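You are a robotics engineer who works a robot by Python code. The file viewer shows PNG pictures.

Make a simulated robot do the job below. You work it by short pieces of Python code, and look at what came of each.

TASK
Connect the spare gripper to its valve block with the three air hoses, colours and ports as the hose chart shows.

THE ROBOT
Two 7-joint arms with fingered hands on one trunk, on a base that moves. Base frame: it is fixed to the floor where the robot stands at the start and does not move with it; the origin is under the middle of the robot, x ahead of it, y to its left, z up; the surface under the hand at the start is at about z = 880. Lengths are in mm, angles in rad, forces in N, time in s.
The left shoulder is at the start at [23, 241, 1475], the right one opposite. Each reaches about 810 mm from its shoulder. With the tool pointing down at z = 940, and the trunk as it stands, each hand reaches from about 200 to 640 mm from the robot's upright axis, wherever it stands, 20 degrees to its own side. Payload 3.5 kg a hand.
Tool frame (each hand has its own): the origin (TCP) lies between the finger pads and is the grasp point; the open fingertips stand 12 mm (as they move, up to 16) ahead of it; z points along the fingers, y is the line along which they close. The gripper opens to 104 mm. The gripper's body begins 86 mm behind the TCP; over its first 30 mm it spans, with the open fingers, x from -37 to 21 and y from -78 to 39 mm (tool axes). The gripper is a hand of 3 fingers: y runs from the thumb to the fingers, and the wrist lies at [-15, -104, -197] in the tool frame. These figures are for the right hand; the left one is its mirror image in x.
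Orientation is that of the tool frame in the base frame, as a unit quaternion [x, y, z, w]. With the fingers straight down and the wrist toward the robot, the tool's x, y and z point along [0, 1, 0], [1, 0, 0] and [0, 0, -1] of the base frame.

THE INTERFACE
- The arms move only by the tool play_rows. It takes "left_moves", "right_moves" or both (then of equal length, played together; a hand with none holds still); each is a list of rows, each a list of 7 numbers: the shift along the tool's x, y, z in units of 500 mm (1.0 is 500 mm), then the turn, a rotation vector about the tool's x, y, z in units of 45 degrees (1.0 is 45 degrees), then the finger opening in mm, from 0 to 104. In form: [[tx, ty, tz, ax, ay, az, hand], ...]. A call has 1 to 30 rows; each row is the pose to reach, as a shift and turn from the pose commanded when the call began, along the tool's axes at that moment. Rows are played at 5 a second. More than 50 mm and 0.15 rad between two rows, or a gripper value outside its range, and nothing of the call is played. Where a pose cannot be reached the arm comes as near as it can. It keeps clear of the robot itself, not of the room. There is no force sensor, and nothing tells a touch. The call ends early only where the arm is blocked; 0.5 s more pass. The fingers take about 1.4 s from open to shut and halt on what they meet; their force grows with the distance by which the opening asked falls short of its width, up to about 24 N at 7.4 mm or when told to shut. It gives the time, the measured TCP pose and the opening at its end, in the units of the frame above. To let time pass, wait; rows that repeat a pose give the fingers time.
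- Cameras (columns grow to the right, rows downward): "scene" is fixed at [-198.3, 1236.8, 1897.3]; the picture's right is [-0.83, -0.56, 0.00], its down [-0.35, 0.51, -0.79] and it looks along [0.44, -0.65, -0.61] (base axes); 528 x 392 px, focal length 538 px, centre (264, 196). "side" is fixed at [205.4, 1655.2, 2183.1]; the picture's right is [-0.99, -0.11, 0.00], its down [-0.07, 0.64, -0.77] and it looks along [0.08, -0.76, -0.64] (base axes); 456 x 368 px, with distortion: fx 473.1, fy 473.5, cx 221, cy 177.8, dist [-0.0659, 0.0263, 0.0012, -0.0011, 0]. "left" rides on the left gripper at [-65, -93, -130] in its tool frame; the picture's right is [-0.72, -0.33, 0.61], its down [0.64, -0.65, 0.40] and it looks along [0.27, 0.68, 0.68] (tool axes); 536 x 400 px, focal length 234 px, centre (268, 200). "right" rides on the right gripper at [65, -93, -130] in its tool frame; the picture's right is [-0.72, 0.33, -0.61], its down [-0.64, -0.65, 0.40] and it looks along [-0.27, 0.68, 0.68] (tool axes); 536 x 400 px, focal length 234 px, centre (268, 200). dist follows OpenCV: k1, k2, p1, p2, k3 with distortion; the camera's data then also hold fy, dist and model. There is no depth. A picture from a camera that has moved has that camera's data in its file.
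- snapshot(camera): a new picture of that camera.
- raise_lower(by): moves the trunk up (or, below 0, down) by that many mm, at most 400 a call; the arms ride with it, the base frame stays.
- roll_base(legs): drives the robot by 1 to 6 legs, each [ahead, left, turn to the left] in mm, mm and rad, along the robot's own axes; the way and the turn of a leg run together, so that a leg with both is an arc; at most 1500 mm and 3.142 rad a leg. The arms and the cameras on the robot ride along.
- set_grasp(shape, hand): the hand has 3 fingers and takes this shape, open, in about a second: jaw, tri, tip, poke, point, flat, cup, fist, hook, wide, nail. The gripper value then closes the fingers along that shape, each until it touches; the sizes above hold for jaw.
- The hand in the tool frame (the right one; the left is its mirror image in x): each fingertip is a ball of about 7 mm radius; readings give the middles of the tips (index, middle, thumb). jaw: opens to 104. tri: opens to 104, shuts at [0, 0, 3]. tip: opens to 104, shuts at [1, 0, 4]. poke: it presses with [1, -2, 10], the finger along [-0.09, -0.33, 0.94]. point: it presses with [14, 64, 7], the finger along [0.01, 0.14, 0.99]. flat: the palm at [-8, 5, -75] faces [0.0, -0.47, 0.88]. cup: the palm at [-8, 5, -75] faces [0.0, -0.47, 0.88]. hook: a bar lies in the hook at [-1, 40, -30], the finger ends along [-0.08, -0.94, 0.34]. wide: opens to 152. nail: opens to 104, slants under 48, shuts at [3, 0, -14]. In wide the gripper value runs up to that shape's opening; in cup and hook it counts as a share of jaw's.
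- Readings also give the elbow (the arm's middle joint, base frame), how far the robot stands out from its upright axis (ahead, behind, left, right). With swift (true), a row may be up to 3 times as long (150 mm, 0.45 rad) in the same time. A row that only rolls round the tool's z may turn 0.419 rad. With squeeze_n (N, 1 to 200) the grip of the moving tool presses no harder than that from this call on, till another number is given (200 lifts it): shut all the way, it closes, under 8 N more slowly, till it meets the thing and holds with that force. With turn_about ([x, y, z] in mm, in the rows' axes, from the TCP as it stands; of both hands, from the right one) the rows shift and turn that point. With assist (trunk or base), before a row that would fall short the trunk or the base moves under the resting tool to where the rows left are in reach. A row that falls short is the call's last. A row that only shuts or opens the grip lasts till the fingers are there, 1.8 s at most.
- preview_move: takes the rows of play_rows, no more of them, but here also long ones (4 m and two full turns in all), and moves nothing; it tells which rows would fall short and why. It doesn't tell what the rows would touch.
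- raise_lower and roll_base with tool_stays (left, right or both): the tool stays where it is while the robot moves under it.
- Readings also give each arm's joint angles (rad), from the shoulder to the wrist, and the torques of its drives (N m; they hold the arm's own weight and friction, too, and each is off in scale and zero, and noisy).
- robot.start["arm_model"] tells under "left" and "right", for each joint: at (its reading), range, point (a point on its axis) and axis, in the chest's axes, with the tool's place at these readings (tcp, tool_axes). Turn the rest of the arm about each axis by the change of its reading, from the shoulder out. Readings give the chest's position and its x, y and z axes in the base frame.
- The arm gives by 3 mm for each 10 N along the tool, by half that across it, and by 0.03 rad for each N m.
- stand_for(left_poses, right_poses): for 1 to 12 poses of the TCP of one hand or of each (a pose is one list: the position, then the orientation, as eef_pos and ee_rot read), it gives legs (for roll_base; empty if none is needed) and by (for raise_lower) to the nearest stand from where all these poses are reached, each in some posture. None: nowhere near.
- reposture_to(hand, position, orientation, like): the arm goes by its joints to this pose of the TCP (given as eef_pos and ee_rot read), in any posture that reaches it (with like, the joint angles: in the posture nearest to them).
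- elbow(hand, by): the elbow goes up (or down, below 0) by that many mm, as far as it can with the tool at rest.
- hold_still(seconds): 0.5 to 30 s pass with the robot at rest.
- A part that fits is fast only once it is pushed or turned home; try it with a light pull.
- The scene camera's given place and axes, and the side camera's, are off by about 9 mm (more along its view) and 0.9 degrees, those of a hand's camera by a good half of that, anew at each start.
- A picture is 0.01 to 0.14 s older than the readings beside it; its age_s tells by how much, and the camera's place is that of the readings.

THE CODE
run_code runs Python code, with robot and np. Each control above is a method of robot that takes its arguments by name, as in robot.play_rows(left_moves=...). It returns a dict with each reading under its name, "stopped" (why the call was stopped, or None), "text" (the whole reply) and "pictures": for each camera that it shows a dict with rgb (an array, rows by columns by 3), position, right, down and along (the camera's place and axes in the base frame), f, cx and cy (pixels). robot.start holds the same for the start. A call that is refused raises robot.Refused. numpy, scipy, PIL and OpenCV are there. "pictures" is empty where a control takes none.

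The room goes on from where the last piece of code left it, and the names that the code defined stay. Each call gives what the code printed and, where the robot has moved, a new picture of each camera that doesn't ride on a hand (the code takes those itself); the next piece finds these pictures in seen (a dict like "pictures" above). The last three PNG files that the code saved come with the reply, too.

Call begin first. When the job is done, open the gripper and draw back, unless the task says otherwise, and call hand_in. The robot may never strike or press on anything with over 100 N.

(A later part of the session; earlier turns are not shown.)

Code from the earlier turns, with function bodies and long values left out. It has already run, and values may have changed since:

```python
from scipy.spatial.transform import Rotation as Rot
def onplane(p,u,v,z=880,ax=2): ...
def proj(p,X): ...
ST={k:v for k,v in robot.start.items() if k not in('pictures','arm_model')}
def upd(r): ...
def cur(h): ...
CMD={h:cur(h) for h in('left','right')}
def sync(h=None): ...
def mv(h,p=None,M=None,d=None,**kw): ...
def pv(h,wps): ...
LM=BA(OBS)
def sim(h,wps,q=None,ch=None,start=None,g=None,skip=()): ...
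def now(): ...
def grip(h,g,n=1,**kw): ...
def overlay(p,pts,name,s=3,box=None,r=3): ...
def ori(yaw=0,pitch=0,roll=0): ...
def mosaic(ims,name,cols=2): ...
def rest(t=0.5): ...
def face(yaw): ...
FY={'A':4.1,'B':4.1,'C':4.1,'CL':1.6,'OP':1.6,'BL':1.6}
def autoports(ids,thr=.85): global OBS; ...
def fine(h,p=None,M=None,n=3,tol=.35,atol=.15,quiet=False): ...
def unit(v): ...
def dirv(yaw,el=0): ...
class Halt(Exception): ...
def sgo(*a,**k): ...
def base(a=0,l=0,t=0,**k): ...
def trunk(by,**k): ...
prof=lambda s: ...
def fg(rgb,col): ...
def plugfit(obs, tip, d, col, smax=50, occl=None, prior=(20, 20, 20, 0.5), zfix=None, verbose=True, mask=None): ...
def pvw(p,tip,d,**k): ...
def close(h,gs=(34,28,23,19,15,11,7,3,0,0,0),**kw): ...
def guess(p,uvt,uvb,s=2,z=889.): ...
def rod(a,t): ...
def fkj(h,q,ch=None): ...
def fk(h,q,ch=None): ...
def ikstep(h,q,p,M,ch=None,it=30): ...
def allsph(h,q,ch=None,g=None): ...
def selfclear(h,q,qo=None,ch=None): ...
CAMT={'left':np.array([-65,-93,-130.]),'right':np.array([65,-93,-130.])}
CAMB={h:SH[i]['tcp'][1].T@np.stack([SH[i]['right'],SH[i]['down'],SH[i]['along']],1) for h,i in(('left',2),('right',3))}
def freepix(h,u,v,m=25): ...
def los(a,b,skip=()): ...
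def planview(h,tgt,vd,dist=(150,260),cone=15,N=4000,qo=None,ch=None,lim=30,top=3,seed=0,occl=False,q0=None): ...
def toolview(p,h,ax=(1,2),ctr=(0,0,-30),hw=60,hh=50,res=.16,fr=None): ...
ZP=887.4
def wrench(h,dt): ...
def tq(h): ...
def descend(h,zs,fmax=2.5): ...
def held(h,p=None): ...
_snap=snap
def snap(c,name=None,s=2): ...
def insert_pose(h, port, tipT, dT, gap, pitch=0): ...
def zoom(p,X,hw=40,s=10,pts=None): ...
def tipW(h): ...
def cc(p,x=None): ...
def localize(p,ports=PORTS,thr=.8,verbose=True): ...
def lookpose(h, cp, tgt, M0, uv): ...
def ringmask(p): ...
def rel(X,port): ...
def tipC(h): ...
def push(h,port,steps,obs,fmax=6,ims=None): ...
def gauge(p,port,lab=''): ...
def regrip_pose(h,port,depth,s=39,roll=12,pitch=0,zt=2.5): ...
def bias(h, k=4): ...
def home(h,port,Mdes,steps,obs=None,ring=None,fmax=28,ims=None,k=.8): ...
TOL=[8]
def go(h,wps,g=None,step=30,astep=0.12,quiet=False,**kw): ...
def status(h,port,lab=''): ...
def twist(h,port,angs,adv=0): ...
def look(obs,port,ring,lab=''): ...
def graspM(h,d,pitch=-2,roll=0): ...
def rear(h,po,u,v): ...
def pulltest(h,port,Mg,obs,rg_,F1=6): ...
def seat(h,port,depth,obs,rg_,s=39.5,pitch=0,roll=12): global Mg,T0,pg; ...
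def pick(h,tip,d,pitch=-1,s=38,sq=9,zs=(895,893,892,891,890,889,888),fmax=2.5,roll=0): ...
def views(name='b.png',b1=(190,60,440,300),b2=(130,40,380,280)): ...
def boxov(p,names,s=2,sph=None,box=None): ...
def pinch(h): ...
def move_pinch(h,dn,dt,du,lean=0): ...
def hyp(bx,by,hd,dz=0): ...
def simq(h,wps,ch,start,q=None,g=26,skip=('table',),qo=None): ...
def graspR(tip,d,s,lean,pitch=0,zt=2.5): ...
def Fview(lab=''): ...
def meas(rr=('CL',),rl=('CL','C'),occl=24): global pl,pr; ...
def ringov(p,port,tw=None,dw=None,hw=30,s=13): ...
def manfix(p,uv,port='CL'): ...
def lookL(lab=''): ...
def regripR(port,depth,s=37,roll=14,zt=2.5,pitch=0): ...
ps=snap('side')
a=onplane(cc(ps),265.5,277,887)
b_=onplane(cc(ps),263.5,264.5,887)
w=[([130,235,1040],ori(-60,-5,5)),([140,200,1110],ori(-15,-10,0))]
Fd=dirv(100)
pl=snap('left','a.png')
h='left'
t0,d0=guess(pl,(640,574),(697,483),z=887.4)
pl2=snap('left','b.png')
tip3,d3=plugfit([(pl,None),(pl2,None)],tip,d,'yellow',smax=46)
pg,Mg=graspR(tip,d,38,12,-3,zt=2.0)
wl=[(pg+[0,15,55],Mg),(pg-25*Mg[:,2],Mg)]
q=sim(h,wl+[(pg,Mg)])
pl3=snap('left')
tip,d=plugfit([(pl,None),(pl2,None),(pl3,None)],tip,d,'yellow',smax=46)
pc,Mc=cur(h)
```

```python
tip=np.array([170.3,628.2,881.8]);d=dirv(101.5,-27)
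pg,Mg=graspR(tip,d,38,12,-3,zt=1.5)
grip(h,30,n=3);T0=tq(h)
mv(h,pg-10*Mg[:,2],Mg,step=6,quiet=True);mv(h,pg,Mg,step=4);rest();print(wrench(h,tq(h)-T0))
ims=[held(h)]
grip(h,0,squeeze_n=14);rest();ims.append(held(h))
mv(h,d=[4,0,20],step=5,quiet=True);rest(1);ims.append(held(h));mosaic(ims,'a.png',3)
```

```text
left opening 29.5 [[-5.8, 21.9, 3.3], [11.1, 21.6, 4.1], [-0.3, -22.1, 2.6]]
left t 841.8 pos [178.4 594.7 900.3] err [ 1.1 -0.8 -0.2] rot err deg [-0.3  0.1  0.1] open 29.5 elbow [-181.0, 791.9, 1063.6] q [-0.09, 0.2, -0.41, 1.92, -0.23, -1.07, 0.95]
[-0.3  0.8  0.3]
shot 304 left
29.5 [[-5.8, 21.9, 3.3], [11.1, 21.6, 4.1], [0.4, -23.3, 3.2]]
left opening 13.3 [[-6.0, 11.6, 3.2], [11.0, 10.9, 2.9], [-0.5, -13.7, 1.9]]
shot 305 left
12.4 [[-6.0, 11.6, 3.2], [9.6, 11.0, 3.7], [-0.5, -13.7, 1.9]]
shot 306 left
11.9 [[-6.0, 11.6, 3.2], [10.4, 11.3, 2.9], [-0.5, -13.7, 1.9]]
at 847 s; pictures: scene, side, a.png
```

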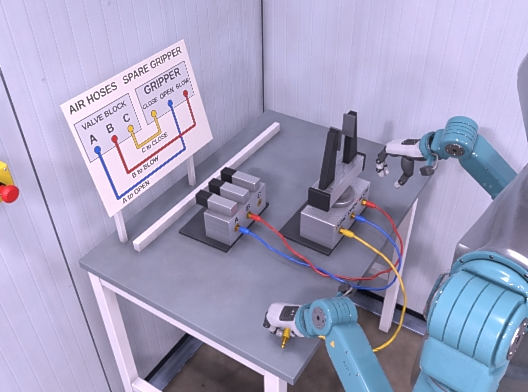

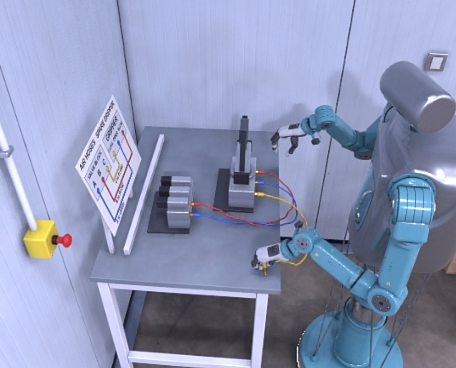

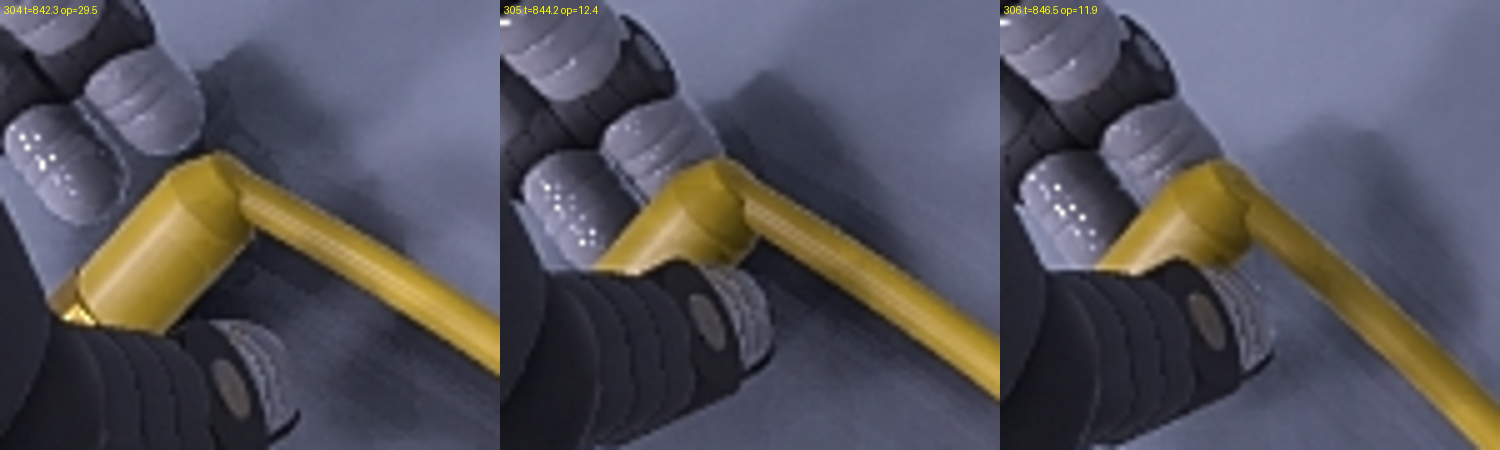

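```python
wl=[([220,570,975],ori(-20,-3,-3)),([290,520,1000],ori(-60,-3,8)),([320,480,1000],ori(-86,-3,12))]
q=sim(h,wl);print(selfclear(h,q));pv(h,wl)
sgo(h,wl,lim=25,step=12,astep=.06,n=8);rest()
ims=Fview()
b=np.array(ST['robot x, y, heading']);R=Rot.from_euler('z',b[2]).as_matrix();dl=R.T@np.array([-235-b[0],315-b[1],0]);print(dl)
r=upd(robot.roll_base(legs=[[dl[0],dl[1],0]],tool_stays='left'));sync();now();print(r['stopped'])
ims+=Fview();mosaic(ims,'a.png',2);print(ST['left_opening'])
```

```text
sim left ikerr 0.0 q [0.89, 0.24, -0.82, 1.15, 1.11, -1.06, -0.93] elbow [  63.3  762.1 1182.2] [(33, 'fing', 'table'), (34, 'thumb', 'table'), (106, 'palm', 'table'), (139, 'fing', 'vbody'), (145, 'wrist', 'table')]
(273, 105)
every row is in reach
left fingertips at the last pose, as now bent (base frame): [[316.0, 469.0, 997.0], [333.0, 470.0, 1001.0], [320.0, 495.0, 998.0]]
left t 854.3 pos [ 320.8  479.5 1000.2] err [ 0.8 -0.5  0.2] rot err deg [-0.2  0.   0.2] open 11.6 elbow [63.6, 763.3, 1178.7] q [0.87, 0.24, -0.8, 1.16, 1.1, -1.07, -0.94]
  clear [(104, 'fing', 'table'), (104, 'thumb', 'table'), (140, 'fing', 'vbody'), (152, 'fing', 'valves')]
shot 307 scene
shot 308 side
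[  30.7 -189.8    0. ]
left [320.6 479.5 999.3] elbow [25.0, 692.3, 1184.8] [(104, 'fing', 'table'), (105, 'thumb', 'table'), (137, 'fing', 'vbody')]
right [ 146.3    5.6 1109.9] elbow [-178.9, -75.4, 1104.2] [(110, 'fing', 'grail'), (130, 'fing', 'gfing'), (140, 'thumb', 'grail')]
base [-232.5, 312.9, -0.13] chest [-222.6, 311.0, 1365.5] out [555.0, 240.0, 485.0, 445.0]
None
shot 309 scene
shot 310 side
11.5
at 859 s; pictures: scene, side, a.png
```

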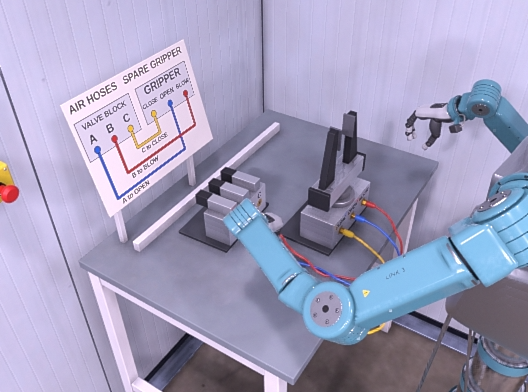

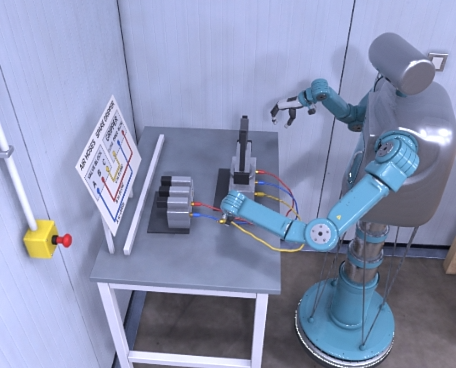

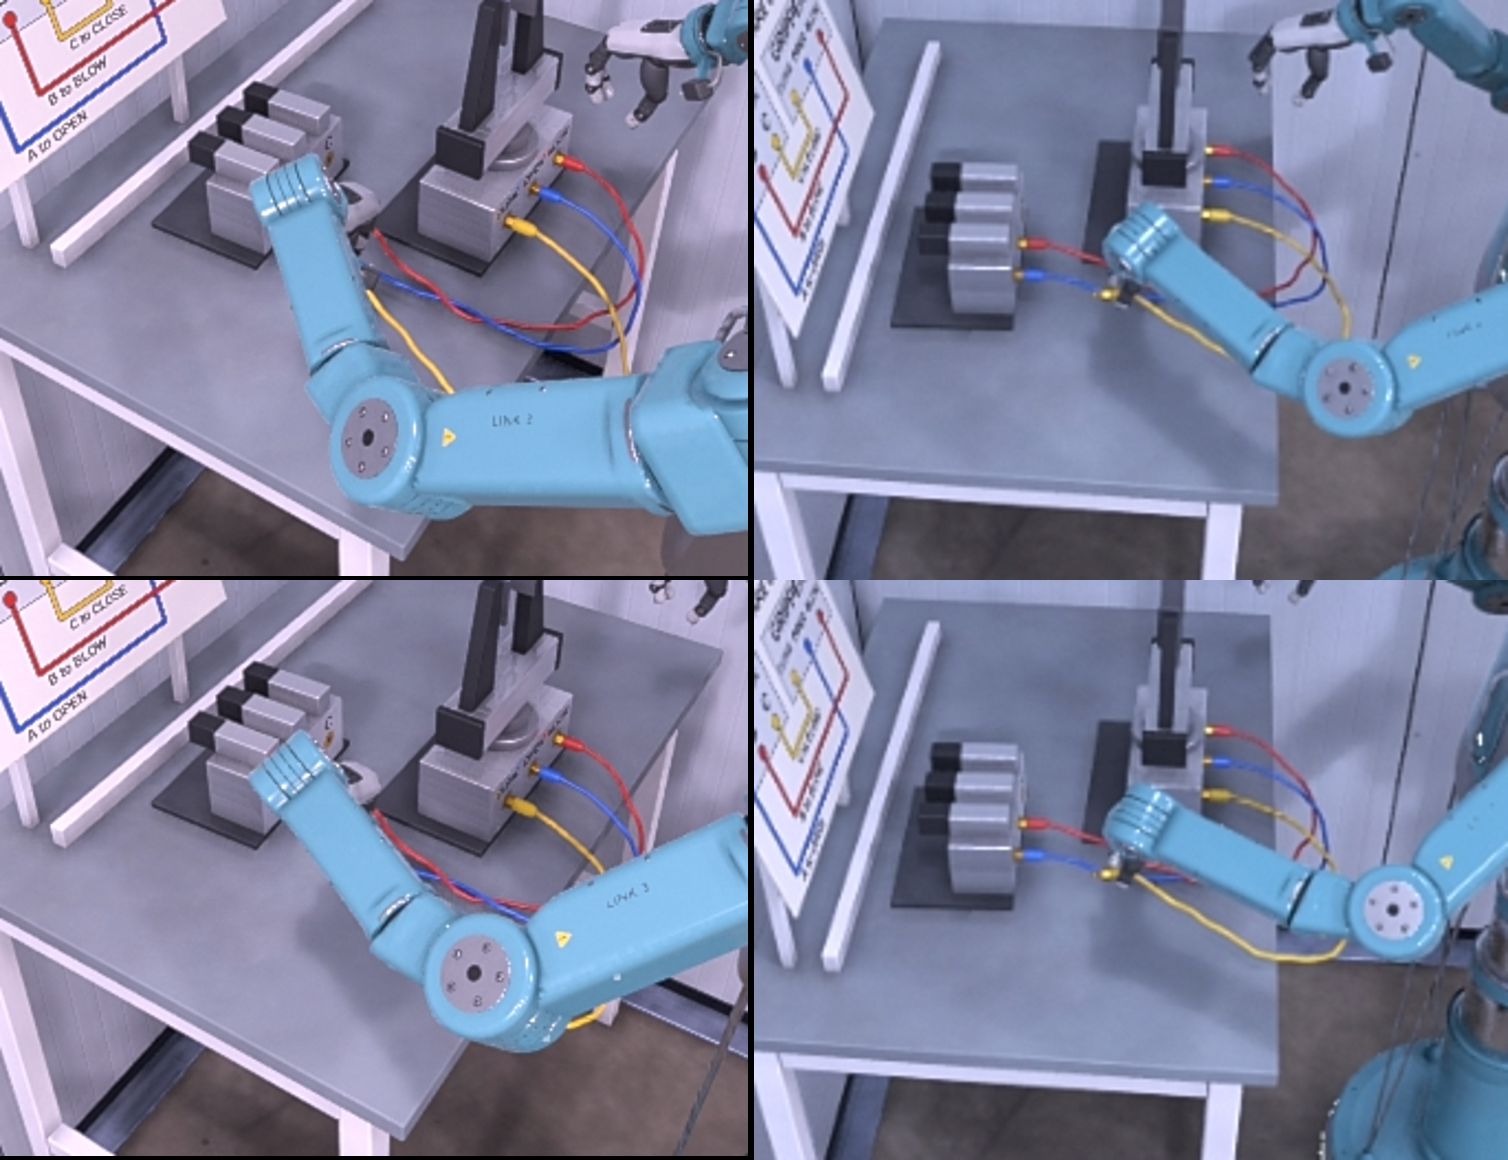

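```python
sgo('right',[([150,-110,1110],ori(0,-15,0))],lim=30)
r=upd(robot.roll_base(legs=[[0,0,-ST['robot x, y, heading'][2]]],tool_stays='left'));sync();now()
sgo('right',[([200,-70,1105],ori(15,-18,0))],lim=30)
b=np.array(ST['robot x, y, heading'])
base(80,0,0)
b=np.array(ST['robot x, y, heading'])
r=upd(robot.roll_base(legs=[[-68-b[0],312-b[1],0]],tool_stays='left'));sync();now();print(r['stopped'])
mosaic(Fview(),'a.png',2);print(ST['left_opening'])
```

```text
right t 861.2 pos [ 150.6 -109.8 1109.8] err [ 0.6  0.2 -0.2] rot err deg [-0.1  0.3  0.2] open 30.3 elbow [-251.4, -136.6, 1149.7] q [-0.04, 0.75, 0.26, 2.19, 0.78, -1.21, 0.13]
  clear [(150, 'upper', 'wallR'), (156, 'fore', 'wallR'), (173, 'wrist', 'wallR'), (190, 'fing', 'grail')]
left [320.9 479.1 999.4] elbow [19.6, 669.2, 1190.5] [(105, 'fing', 'table'), (105, 'thumb', 'table'), (137, 'fing', 'vbody')]
right [ 199.8  -57.2 1110.9] elbow [-193.0, -135.5, 1149.4] [(124, 'fing', 'grail'), (146, 'thumb', 'grail'), (151, 'upper', 'wallR')]
base [-233.4, 313.1, -0.003] chest [-222.8, 312.7, 1365.7] out [580.0, 240.0, 431.0, 524.0]
right t 864.6 pos [ 201.3  -68.1 1104.2] err [ 1.3  1.9 -0.8] rot err deg [-0.   0.   0.1] open 30.3 elbow [-206.5, -144.0, 1155.6] q [-0.11, 0.78, 0.34, 2.1, 0.99, -1.06, -0.1]
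  clear [(131, 'fing', 'grail'), (144, 'upper', 'wallR'), (150, 'fore', 'wallR'), (157, 'thumb', 'grail')]
left [ 400.4  478.2 1000.8] elbow [96.7, 664.1, 1190.6] [(66, 'fing', 'vbody'), (79, 'fing', 'valves'), (82, 'thumb', 'vbody')]
right [ 279.2  -68.8 1104.8] elbow [-129.0, -146.5, 1155.0] [(126, 'fing', 'grail'), (138, 'thumb', 'grail'), (144, 'upper', 'wallR')]
base [-157.5, 315.3, -0.007] chest [-144.0, 313.3, 1364.4] out [579.0, 240.0, 431.0, 528.0]
left [ 400.2  478.3 1000.3] elbow [121.2, 722.3, 1167.1] [(67, 'fing', 'vbody'), (80, 'fing', 'valves'), (83, 'thumb', 'vbody')]
right [ 368.2  -72.4 1102.9] elbow [-40.8, -149.8, 1155.5] [(134, 'cam', 'gfing'), (141, 'upper', 'wallR'), (144, 'thumb', 'grail')]
base [-66.4, 313.9, -0.002] chest [-55.5, 310.1, 1366.2] out [494.0, 240.0, 491.0, 528.0]
None
shot 311 scene
shot 312 side
11.5
at 869 s; pictures: scene, side, a.png
```

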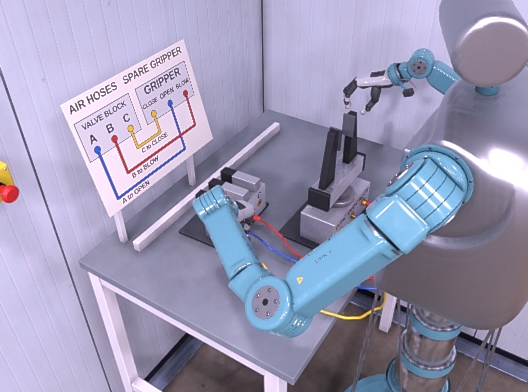

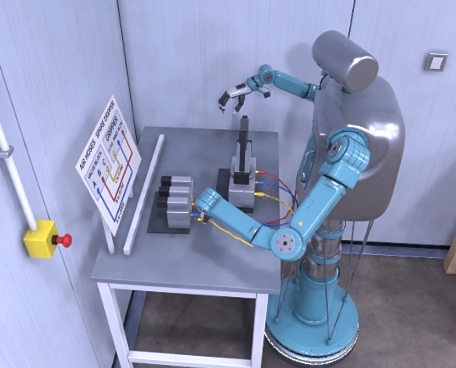

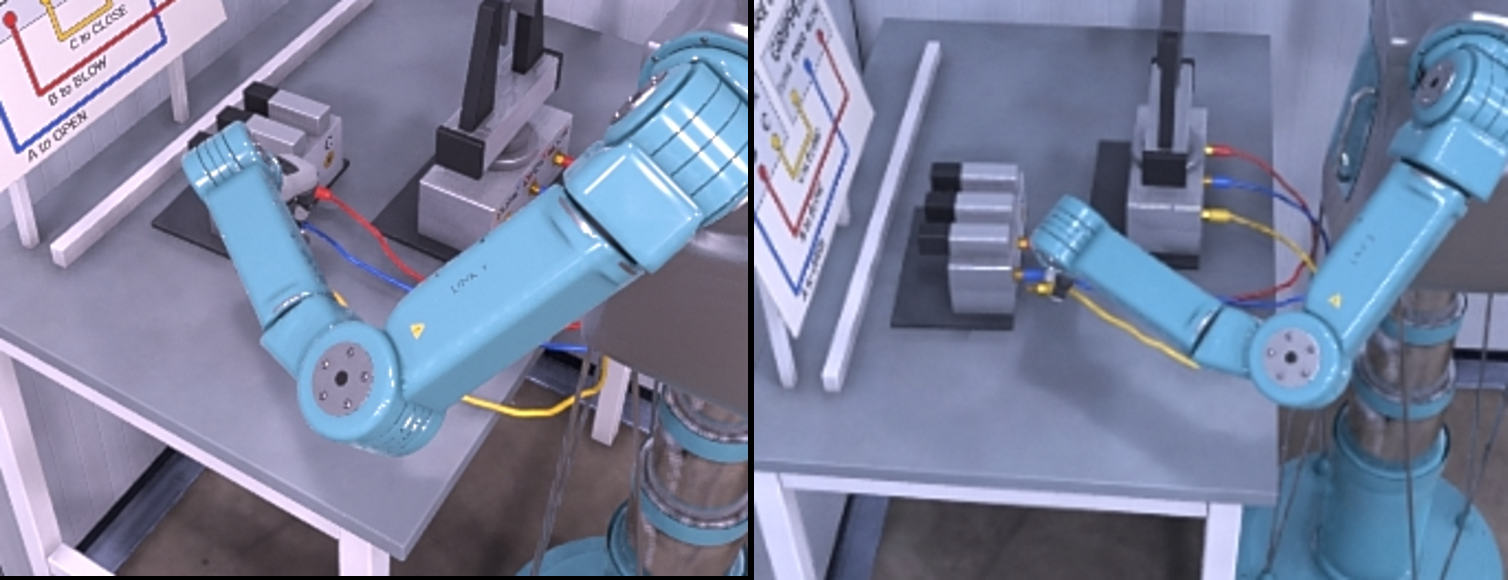

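```python
h='left';PORT='C'
tipT=np.array([38*np.cos(np.radians(12)),-1.2,1.5+38*np.sin(np.radians(12))]);dT=np.array([np.cos(np.radians(12)),0,np.sin(np.radians(12))])
P1,M1=insert_pose(h,'C',tipT,dT,25,-2);P3,M3=insert_pose(h,'C',tipT,dT,-14,-2);print(P1,P3)
wl=[([410,380,1010],M1),([P1[0],P1[1],1000],M1),(P1,M1)]
qa=sim(h,wl);qf=sim(h,wl+[(P3,M3)],skip=('vbody',));pv(h,wl)
for p_,M_ in[([560,165,1021],ori(67,-37,-23)),([560,135,1015],ori(67,-37,-23)),([555,120,1000],ori(62,-37,-23)),([550,177,1031],ori(45,-8,5)),([550,150,1031],ori(45,-8,5))]:
    wr=[([480,-20,1090],ori(35,-20,-10)),([560,80,1050],ori(60,-33,-20)),(p_,M_)]
    q=sim('right',wr);cp=np.array(p_)+M_@CAMT['right'];x=(M_@CAMB['right']).T@(LM['C']-cp)
    print('  cam',cp,'uv',(268+234*x[0]/x[2]).round(),(200+234*x[1]/x[2]).round(),selfclear('right',q,qa),selfclear('right',q,qf))
```

```text
[414.8 267.7 931.5] [453.7 270.6 931.5]
sim left ikerr 0.0 q [0.73, 0.12, -0.93, 1.21, 0.96, -0.96, -0.89] elbow [ 171.6  562.1 1143.6] [(36, 'fing', 'table'), (36, 'fing', 'vbody'), (36, 'thumb', 'table'), (43, 'fing', 'valves'), (47, 'thumb', 'vbody')]
sim left ikerr 0.0 q [0.82, 0.04, -0.9, 0.95, 1.06, -0.93, -1.06] elbow [ 192.6  538.5 1165.2] [(13, 'fing', 'valves'), (13, 'palm', 'valves'), (25, 'thumb', 'valves'), (36, 'fing', 'table'), (36, 'thumb', 'table')]
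every row is in reach
left fingertips at the last pose, as now bent (base frame): [[410.0, 256.0, 927.0], [426.0, 257.0, 930.0], [414.0, 280.0, 929.0]]
sim right ikerr 0.0 q [0.61, 0.26, -0.25, 1.04, 1.6, -0.79, -1.67] elbow [ 146.7   -1.8 1135. ] [(40, 'fore', 'grail'), (59, 'fore', 'gfing'), (62, 'cam', 'grail'), (65, 'fing', 'vbody'), (67, 'fing', 'valves')]
  cam [ 407.    87.6 1040.3] uv 59.0 143.0 (121, 95) (101, 95)
sim right ikerr 0.0 q [0.62, 0.29, -0.21, 0.98, 1.66, -0.85, -1.75] elbow [ 147.8  -11.8 1139.2] [(57, 'fore', 'grail'), (64, 'cam', 'grail'), (66, 'cam', 'gbody'), (80, 'fore', 'gfing'), (86, 'fing', 'vbody')]
  cam [ 407.    57.6 1034.3] uv 71.0 118.0 (143, 103) (119, 103)
sim right ikerr 0.0 q [0.55, 0.3, -0.19, 1.04, 1.64, -0.77, -1.73] elbow [ 130.1  -14.3 1126.8] [(49, 'cam', 'gbody'), (52, 'fore', 'grail'), (53, 'cam', 'grail'), (84, 'fore', 'gfing'), (86, 'wrist', 'grail')]
  cam [ 395.8   56.3 1019.3] uv 79.0 95.0 (145, 99) (122, 99)
sim right ikerr 0.0 q [0.93, 0.28, -0.57, 0.97, 1.09, -1.06, -0.59] elbow [ 207.3    1.2 1199.1] [(39, 'fore', 'gfing'), (56, 'fing', 'valves'), (58, 'fing', 'vbody'), (72, 'cam', 'grail'), (73, 'upper', 'gfing')]
  cam [ 433.8  136.4 1151.9] uv 107.0 207.0 (124, 118) (98, 118)
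sim right ikerr 0.0 q [0.92, 0.32, -0.55, 0.96, 1.13, -1.07, -0.64] elbow [ 204.5  -12.  1201.1] [(58, 'fore', 'gfing'), (72, 'cam', 'grail'), (78, 'fing', 'vbody'), (82, 'fing', 'valves'), (86, 'upper', 'gfing')]
  cam [ 433.8  109.4 1151.9] uv 104.0 183.0 (141, 126) (114, 126)
at 869 s; pictures: scene, side
```

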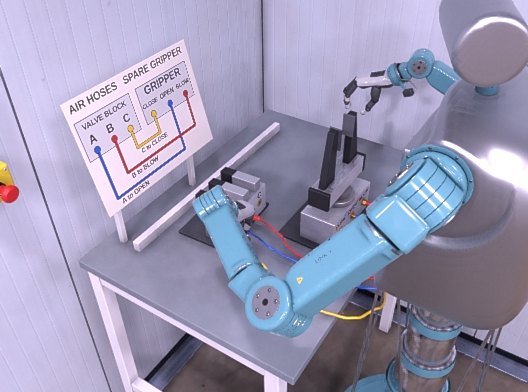

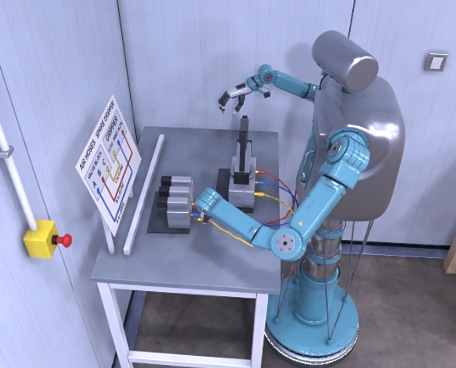

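```python
LOW=([562,142,1016],ori(67,-37,-23));HIGH=([550,155,1031],ori(45,-8,5))
wr=[([480,-20,1090],ori(35,-20,-10)),([560,80,1050],ori(60,-33,-20)),LOW]
pv('right',wr);sgo('right',wr,lim=30)
sgo('left',[([410,380,1010],M1),([P1[0],P1[1],1000],M1)],lim=25,step=15)
sgo('left',[(P1,M1)],lim=25,step=10);bias('left');rest()
pA=snap('right');localize(pA,('C','B','A'),thr=.6)
overlay(pA,{k:LM[k] for k in('A','B','C')},'a.png',s=2);held('left').save('b.png')
```

```text
every row is in reach
right fingertips at the last pose, as now bent (base frame): [[567.0, 163.0, 1026.0], [579.0, 153.0, 1031.0], [556.0, 126.0, 1001.0]]
right t 874.5 pos [ 562.2  142.1 1017.2] err [0.2 0.1 1.2] rot err deg [0.1 0.3 0.4] open 30.3 elbow [148.8, -6.0, 1138.1] q [0.63, 0.27, -0.21, 0.97, 1.63, -0.86, -1.73]
  clear [(54, 'fore', 'grail'), (66, 'cam', 'grail'), (70, 'cam', 'gbody'), (75, 'fore', 'gfing')]
left t 879.5 pos [415.  268.1 999. ] err [ 0.2  0.4 -1. ] rot err deg [-0.   0.1 -0.2] open 11.5 elbow [182.5, 574.5, 1157.3] q [0.79, 0.16, -0.91, 1.4, 0.95, -1.12, -0.74]
  clear [(42, 'fing', 'vbody'), (45, 'fing', 'valves'), (51, 'thumb', 'vbody'), (56, 'palm', 'grail')]
left t 881.8 pos [414.5 267.7 931. ] err [-0.3 -0.  -0.5] rot err deg [-0.2  0.1 -0.2] open 11.5 elbow [171.1, 560.7, 1142.4] q [0.72, 0.12, -0.93, 1.21, 0.96, -0.96, -0.89]
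  clear [(35, 'fing', 'table'), (36, 'thumb', 'table'), (38, 'fing', 'vbody'), (47, 'fing', 'gbody')]
bias [-1.1 -0.5 -0.1] [0.4 0.3 0.7]
shot 313 right
313 [('C', np.float64(0.87))] fix [-0.5  0.1 -0.4  0.  -1.3 -0.4] res [-0.1  0. ]
shot 314 left
11.5 [[-5.8, 10.8, 3.8], [10.8, 11.7, 3.6], [0.9, -12.6, 2.0]]
at 885 s; pictures: scene, side, a.png, b.png
```

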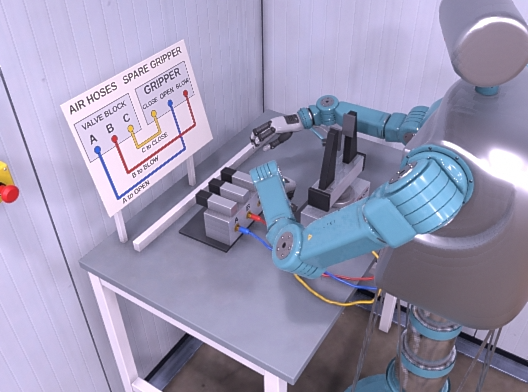

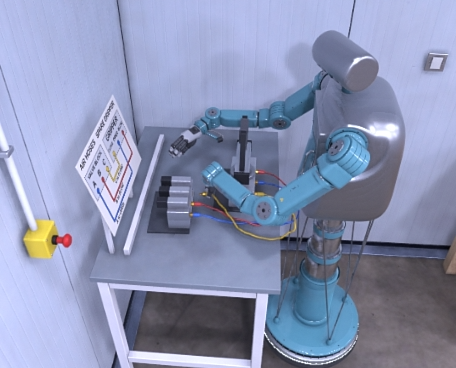

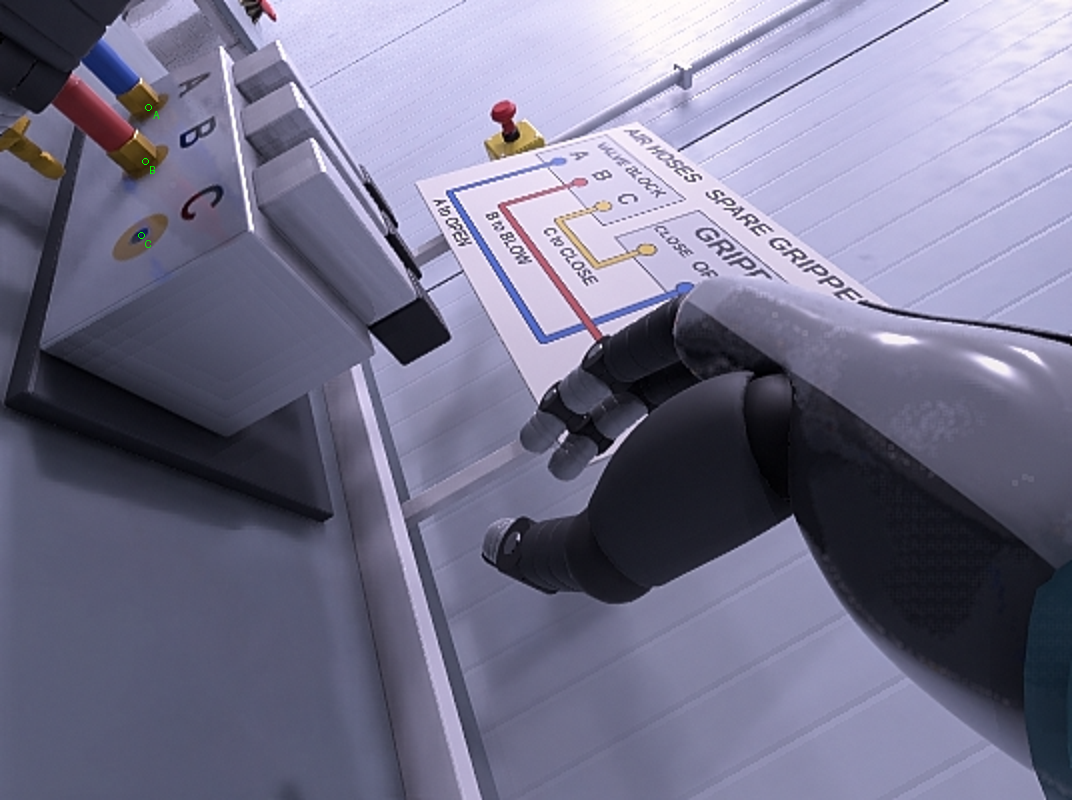

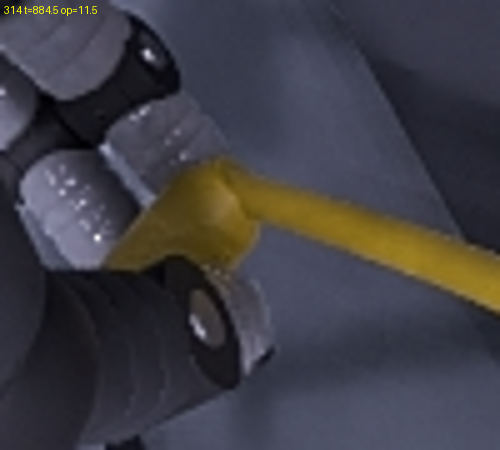

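```python
tgC=LM['C']-[18,0,0]
cp=CMD['right'][0]+CMD['right'][1]@CAMT['right']
LOW=lookpose('right',cp+[8,0,0],tgC,CMD['right'][1],(90,120));print(LOW[0])
mv('left',d=10*face(FY['C'])[0],quiet=True)
sim('right',[LOW]);sgo('right',[LOW],lim=25,step=15);rest()
pA=snap('right');localize(pA,('C',),thr=.6)
sim('right',[([555,150,1030],ori(60,-15,-10)),HIGH])
sgo('right',[([555,150,1030],ori(60,-15,-10)),HIGH],lim=25,step=15);rest()
pB=snap('right');localize(pB,('C',),thr=.6)
t0,d0=tipC('left')
tw,dw=plugfit([(pA,None),(pB,None)],t0,d0,'yellow',occl=20,smax=34,mask={pA['id']:ringmask(pA),pB['id']:ringmask(pB)})
print('rel',rel(tw,'C'),'pred',rel(t0,'C'))
mosaic([zoom(pA,tw,hw=45,s=7),zoom(pB,tw,hw=45,s=7),pvw(pA,tw,dw),pvw(pB,tw,dw)],'a.png',2)
```

```text
[ 557.6  158.6 1001.3]
sim right ikerr 0.0 q [0.74, 0.25, -0.27, 0.8, 1.63, -0.97, -1.78] elbow [ 174.9    1.2 1159.8] [(52, 'fore', 'grail'), (58, 'fing', 'vbody'), (66, 'fore', 'gfing'), (69, 'cam', 'grail'), (69, 'fing', 'valves')]
right t 886.4 pos [ 557.9  156.6 1002. ] err [ 0.3 -2.   0.7] rot err deg [ 0.1  0.  -0. ] open 30.3 elbow [173.9, -1.4, 1158.4] q [0.74, 0.25, -0.26, 0.81, 1.62, -0.97, -1.77]
  clear [(55, 'fore', 'grail'), (60, 'fing', 'vbody'), (68, 'fore', 'gfing'), (71, 'fing', 'valves')]
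shot 315 right
315 [('C', np.float64(0.81))] fix [-0.6  0.2 -0.3 -0.2 -1.4 -0.5] res [-0.1  0.1]
sim right ikerr 0.0 q [0.92, 0.31, -0.55, 0.96, 1.12, -1.07, -0.63] elbow [ 204.9   -9.1 1200.3] [(54, 'fore', 'gfing'), (62, 'fing', 'vbody'), (63, 'fore', 'grail'), (71, 'fing', 'valves'), (72, 'cam', 'grail')]
right t 890.4 pos [ 550.2  154.3 1031.4] err [ 0.2 -0.7  0.4] rot err deg [-0.1  0.2  0.2] open 30.3 elbow [202.7, -5.7, 1200.3] q [0.92, 0.3, -0.53, 0.97, 1.11, -1.09, -0.63]
  clear [(53, 'fore', 'gfing'), (75, 'fing', 'vbody'), (78, 'fing', 'valves'), (82, 'upper', 'gfing')]
shot 316 right
316 [('C', np.float64(0.94))] fix [ 0.2  0.1  0.1 -0.2  0.5 -0.1] res [0. 0.]
tip [461.55, 275.37, 927.96] dir [0.994, 0.109, 0.019] yaw 6.3 el 1.1 rms 0.233
rel [-16.1   3.   -2.1] pred [-16.2  -0.4  -0.1]
at 891 s; pictures: scene, side, a.png
```

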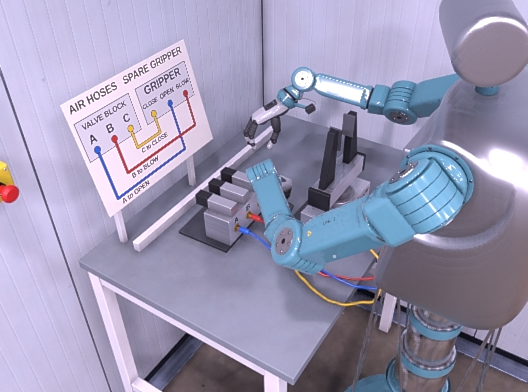

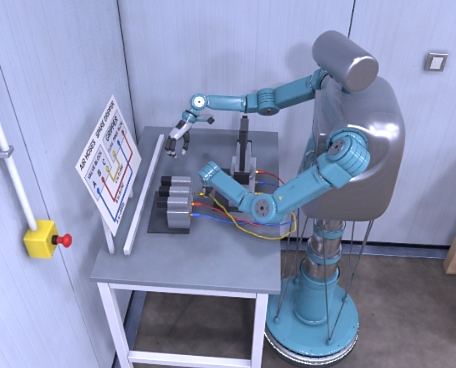

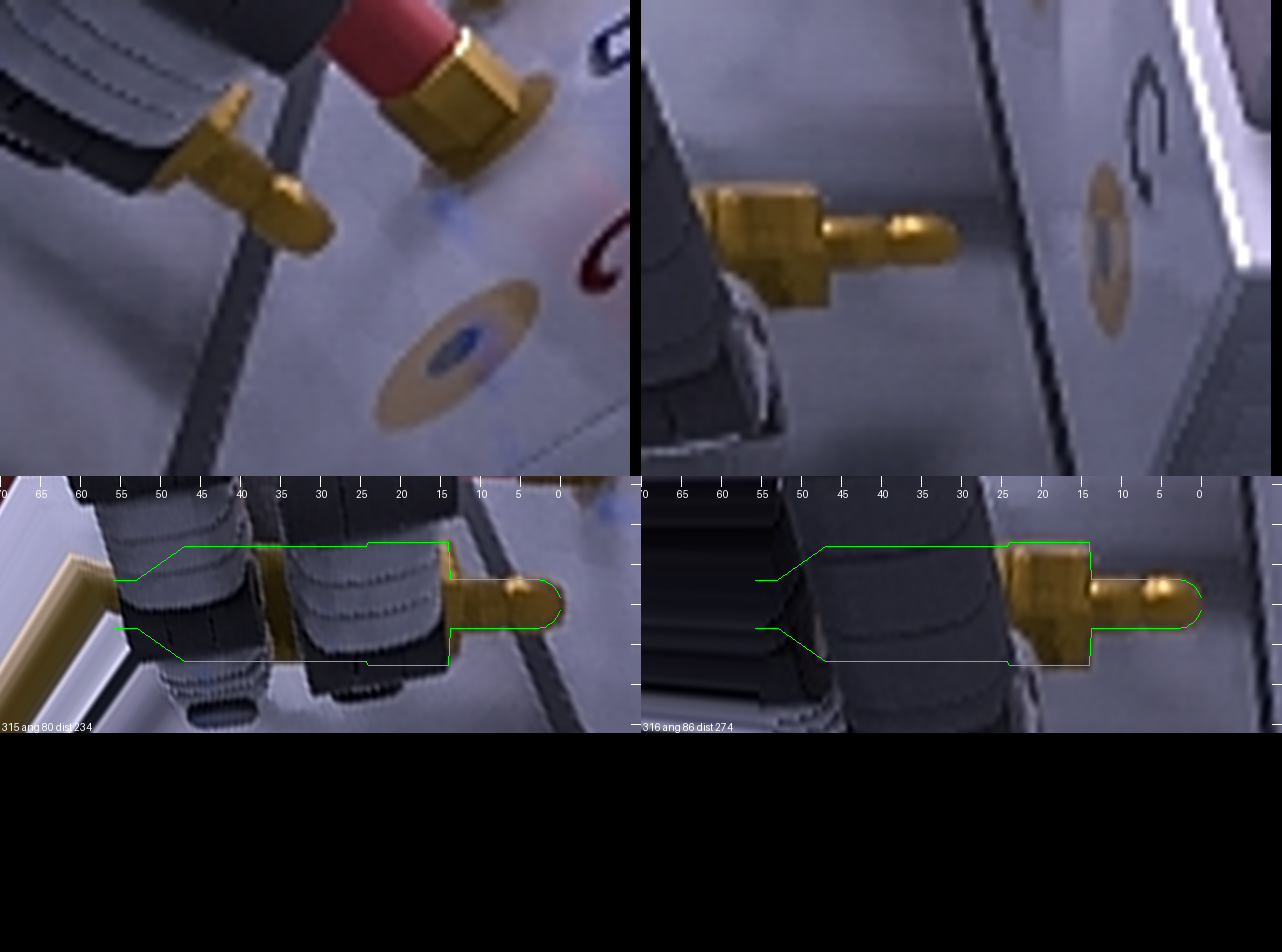

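```python
tw,dw=plugfit([(pA,None),(pB,None)],tw,dw,'yellow',occl=13.5,smax=23,mask={pA['id']:ringmask(pA),pB['id']:ringmask(pB)})
print(rel(tw,'C'))
pc,Mc=CMD[h];tipT=Mc.T@(tw-pc);dT=unit(.75*Mc.T@dw+.25*dT);print(tipT,dT.round(3).tolist(),tipT-38*dT)
P2,M2=insert_pose(h,'C',tipT,dT,7,-2)
mv(h,P2,M2,step=4);rest()
pB=snap('right');localize(pB,('C',),thr=.6)
sgo('right',[([555,150,1030],ori(60,-15,-10)),LOW],lim=25,step=15);rest()
pA=snap('right');localize(pA,('C',),thr=.6)
t0,d0=tipC('left')
tw,dw=plugfit([(pA,None),(pB,None)],t0,d0,'yellow',occl=13.5,smax=23,mask={pA['id']:ringmask(pA),pB['id']:ringmask(pB)})
print('rel',rel(tw,'C'),'pred',rel(t0,'C'))
mosaic([ringov(pA,'C',tw,dw,hw=34,s=10),ringov(pB,'C',tw,dw,hw=34,s=10),pvw(pA,tw,dw),pvw(pB,tw,dw)],'a.png',2)
```

```text
tip [461.67, 275.43, 927.96] dir [0.995, 0.1, 0.028] yaw 5.8 el 1.6 rms 0.083
[-16.    3.1  -2.1]
[37.  -4.8 11.2] [0.982, -0.02, 0.187] [-0.4 -4.   4.1]
left t 892.0 pos [432.6 266.  934.2] err [-0.2 -0.3 -0. ] rot err deg [0.1 0.2 0.1] open 11.5 elbow [187.4, 550.0, 1156.4] q [0.79, 0.07, -0.91, 1.07, 1.03, -0.98, -0.98]
shot 317 right
317 [('C', np.float64(0.93))] fix [ 0.2  0.1  0.1 -0.3  0.5 -0.2] res [0. 0.]
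right t 895.2 pos [ 556.7  157.3 1002.6] err [-0.9 -1.3  1.3] rot err deg [ 0.2  0.1 -0.3] open 30.3 elbow [177.5, -2.3, 1159.6] q [0.73, 0.26, -0.27, 0.82, 1.63, -0.96, -1.76]
  clear [(55, 'fore', 'grail'), (60, 'fing', 'vbody'), (68, 'fore', 'gfing'), (70, 'fing', 'valves')]
shot 318 right
no ring
tip [470.49, 270.91, 931.91] dir [0.997, 0.004, 0.075] yaw 0.2 el 4.3 rms 0.135
rel [-7.5 -2.1  1.9] pred [-7.  0.  0.]
at 896 s; pictures: scene, side, a.png
```

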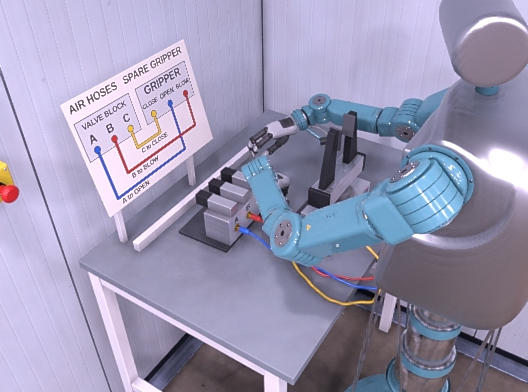

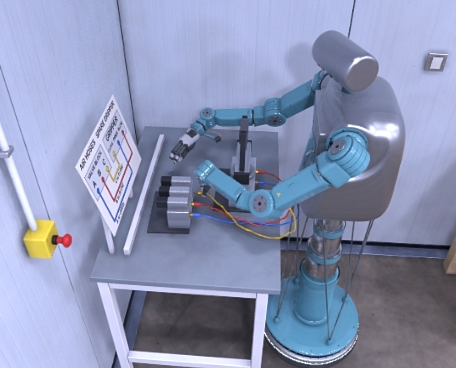

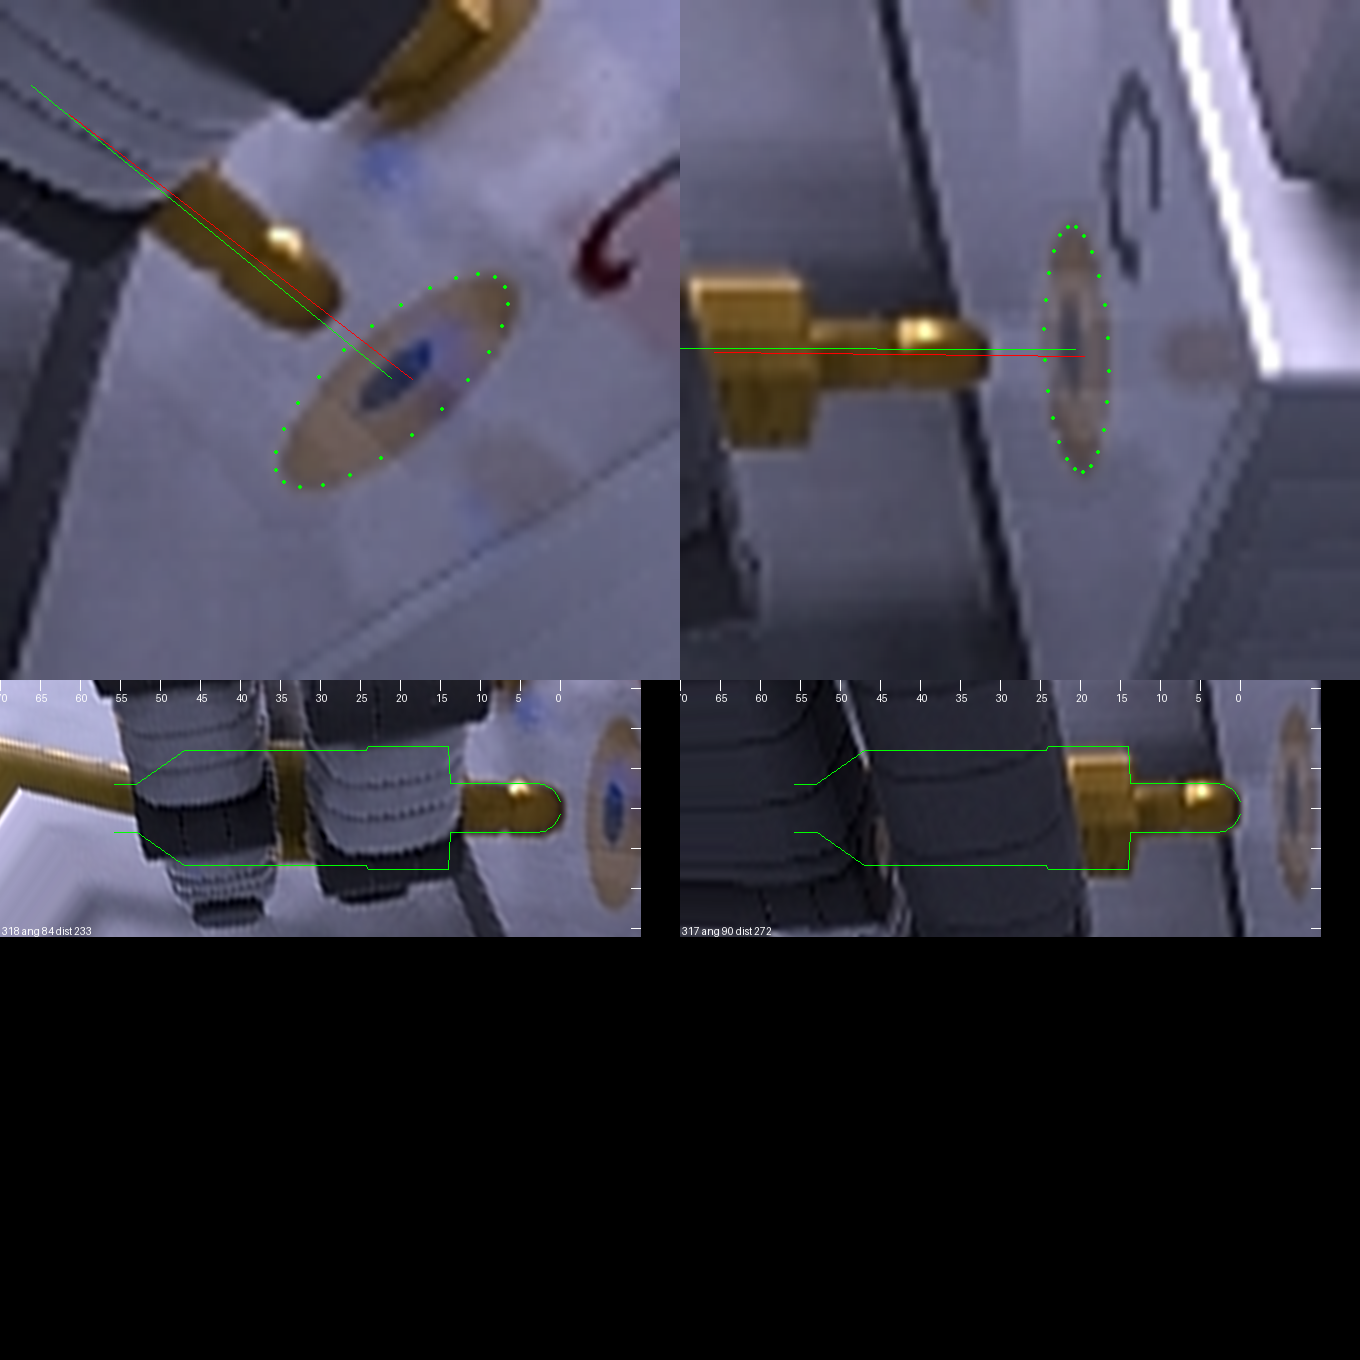

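```python
n_,t_,u_=face(FY['C'])
mv(h,d=1.6*t_-1.25*u_+3.5*n_,quiet=True);rest()
pc,Mc=CMD[h];tipT=Mc.T@(LM['C']-4*n_-pc)
c=cc(pA);u,v=proj(c,LM['C']-4*n_);uvC=np.array([int(u-34),int(v-34)])+np.array([397,379])/10
def lookR(lab=''):
    rest();p=_snap('right');manfix(p,uvC,'C');ims.append(gauge(p,'C',lab));return p
ims=[];lookR('0');T0=tq(h);TOL[0]=30
push(h,'C',[2,2,2,2],None,fmax=6);lookR('a')
push(h,'C',[1.5,1.5,1.5,1.5,1.5],None,fmax=7);p=lookR('b')
mosaic(ims+[held(h).resize((285,256))],'a.png',2)
```

```text
shot 319 right
cmd tip [-2. -0.  0.] meas [-1.7  1.6 -0.5] F [-0.9  1.5  0.4] op 11.5
cmd tip [-0.  0.  0.] meas [-0.1 -0.5 -0.5] F [-1.1  1.4  0.2] op 11.5
cmd tip [2. 0. 0.] meas [ 3.1 -0.  -0.1] F [-0.2 -0.3 -0.7] op 11.5
cmd tip [4. 0. 0.] meas [ 5.  -0.4 -0. ] F [-2.2 -0.4 -0.6] op 11.5
shot 320 right
cmd tip [5.5 0.  0. ] meas [ 5.  -0.1  0.1] F [-4.  -1.2 -0.7] op 11.5
cmd tip [ 7. -0.  0.] meas [ 5.9  0.4 -0.6] F [-4.4 -1.4 -1. ] op 11.5
cmd tip [ 8.5 -0.   0. ] meas [ 8.   0.5 -0.5] F [-4.3 -1.2 -0.7] op 11.5
cmd tip [10. -0.  0.] meas [ 8.9  0.6 -0.6] F [-4.7 -2.1 -1.6] op 11.5
cmd tip [11.5 -0.   0. ] meas [ 9.  -0.3 -0. ] F [-5.6 -2.9 -1.8] op 11.8
shot 321 right
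shot 322 left
11.8 [[-5.4, 12.0, 3.4], [11.1, 11.5, 3.3], [-0.9, -12.0, 2.4]]
at 904 s; pictures: scene, side, a.png
```

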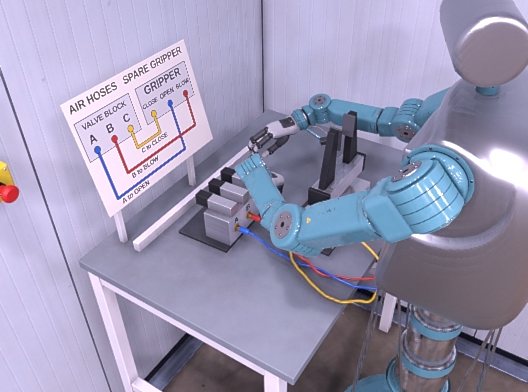

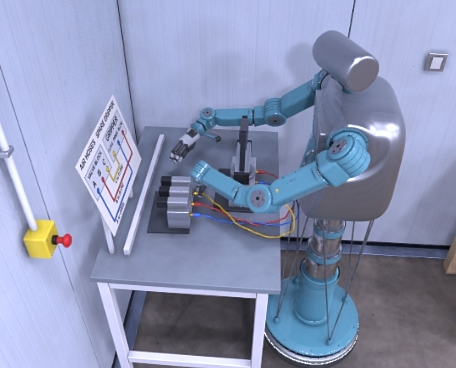

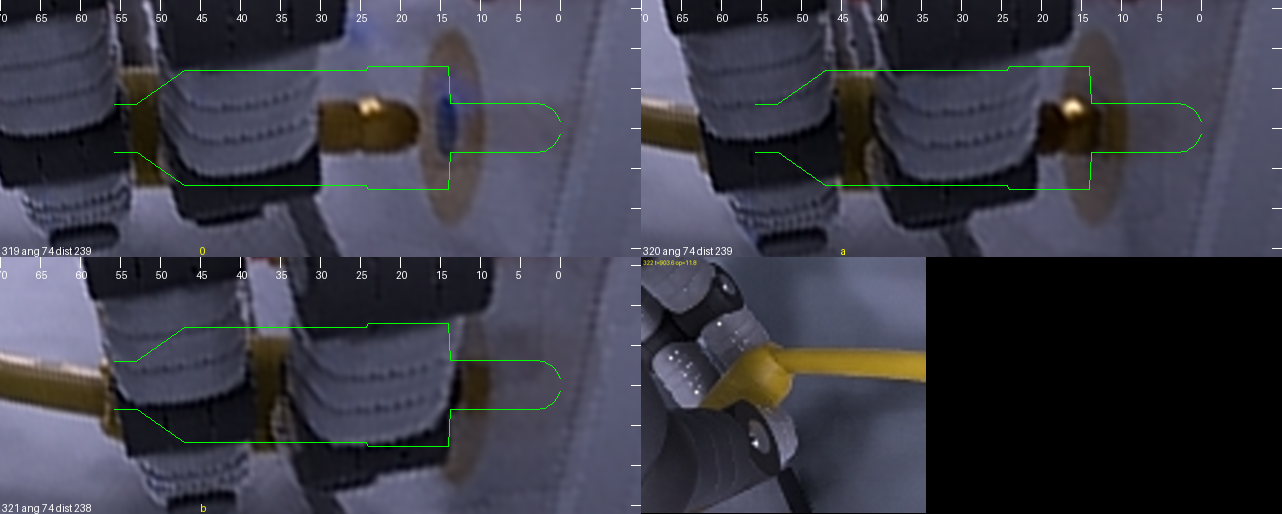

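```python
mv(h,d=-.7*t_-.4*u_-1*n_,quiet=True);status(h,'C')
TOL[0]=8
V2=lookpose('right',[470,95,1085],LM['C']-[12,0,0],ori(58,-20,-10),(95,160));print(V2[0])
q=sim('right',[V2]);print(selfclear('right',q));pv('right',[V2])
sgo('right',[V2],lim=25,step=15);rest()
p=snap('right');localize(p,('C',),thr=.6)
mosaic([ringov(p,'C',hw=40,s=8),gauge(p,'C')],'a.png',2);status(h,'C')
```

```text
cmd [-27.5  -3.    2.6] meas [-29.   -2.5   3.1] F [-5.1 -2.1 -1.4] op 11.8 thumb [-0.9, -12.0, 2.4]
[578.3 189.2 989.2]
sim right ikerr 0.14 q [1.21, 0.04, -0.48, 0.03, 1.54, -1.11, -1.66] elbow [ 250.8   68.9 1271.7] [(8, 'fore', 'gfing'), (12, 'fing', 'vbody'), (18, 'upper', 'gfing'), (22, 'fing', 'valves'), (46, 'thumb', 'vbody')]
(72, 103)
right hand would fall short: row 1 (row 1: the arm is stretched; short by 16.0 mm and 0.175 rad; the last pose is in reach with the trunk moved by -200.0 mm; with assist the robot looks for a place from which the rows are in reach)
right fingertips at the last pose, as now bent (base frame): [[581.0, 212.0, 994.0], [597.0, 205.0, 993.0], [570.0, 170.0, 980.0]]
HALT predicted [(22, 'fore', 'gfing'), (27, 'upper', 'gfing'), (86, 'fing', 'ch0')] [570. 177. 994.]
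right t 904.0 pos [ 556.3  157.5 1002.9] err [-1.3 -1.1  1.6] rot err deg [ 0.   0.2 -0.3] open 30.3 elbow [173.5, -0.1, 1157.5] q [0.73, 0.26, -0.27, 0.82, 1.62, -0.96, -1.76]
Traceback (most recent call last):
  File "code164", line 5, in <module>
    sgo('right',[V2],lim=25,step=15);rest()
    ~~~^^^^^^^^^^^^^^^^^^^^^^^^^^^^^
  File "code20", line 19, in sgo
    if not _sgo(*a,**k): raise Halt()
                         ^^^^^^^^^^^^
Halt
at 904 s; pictures: scene, side
```

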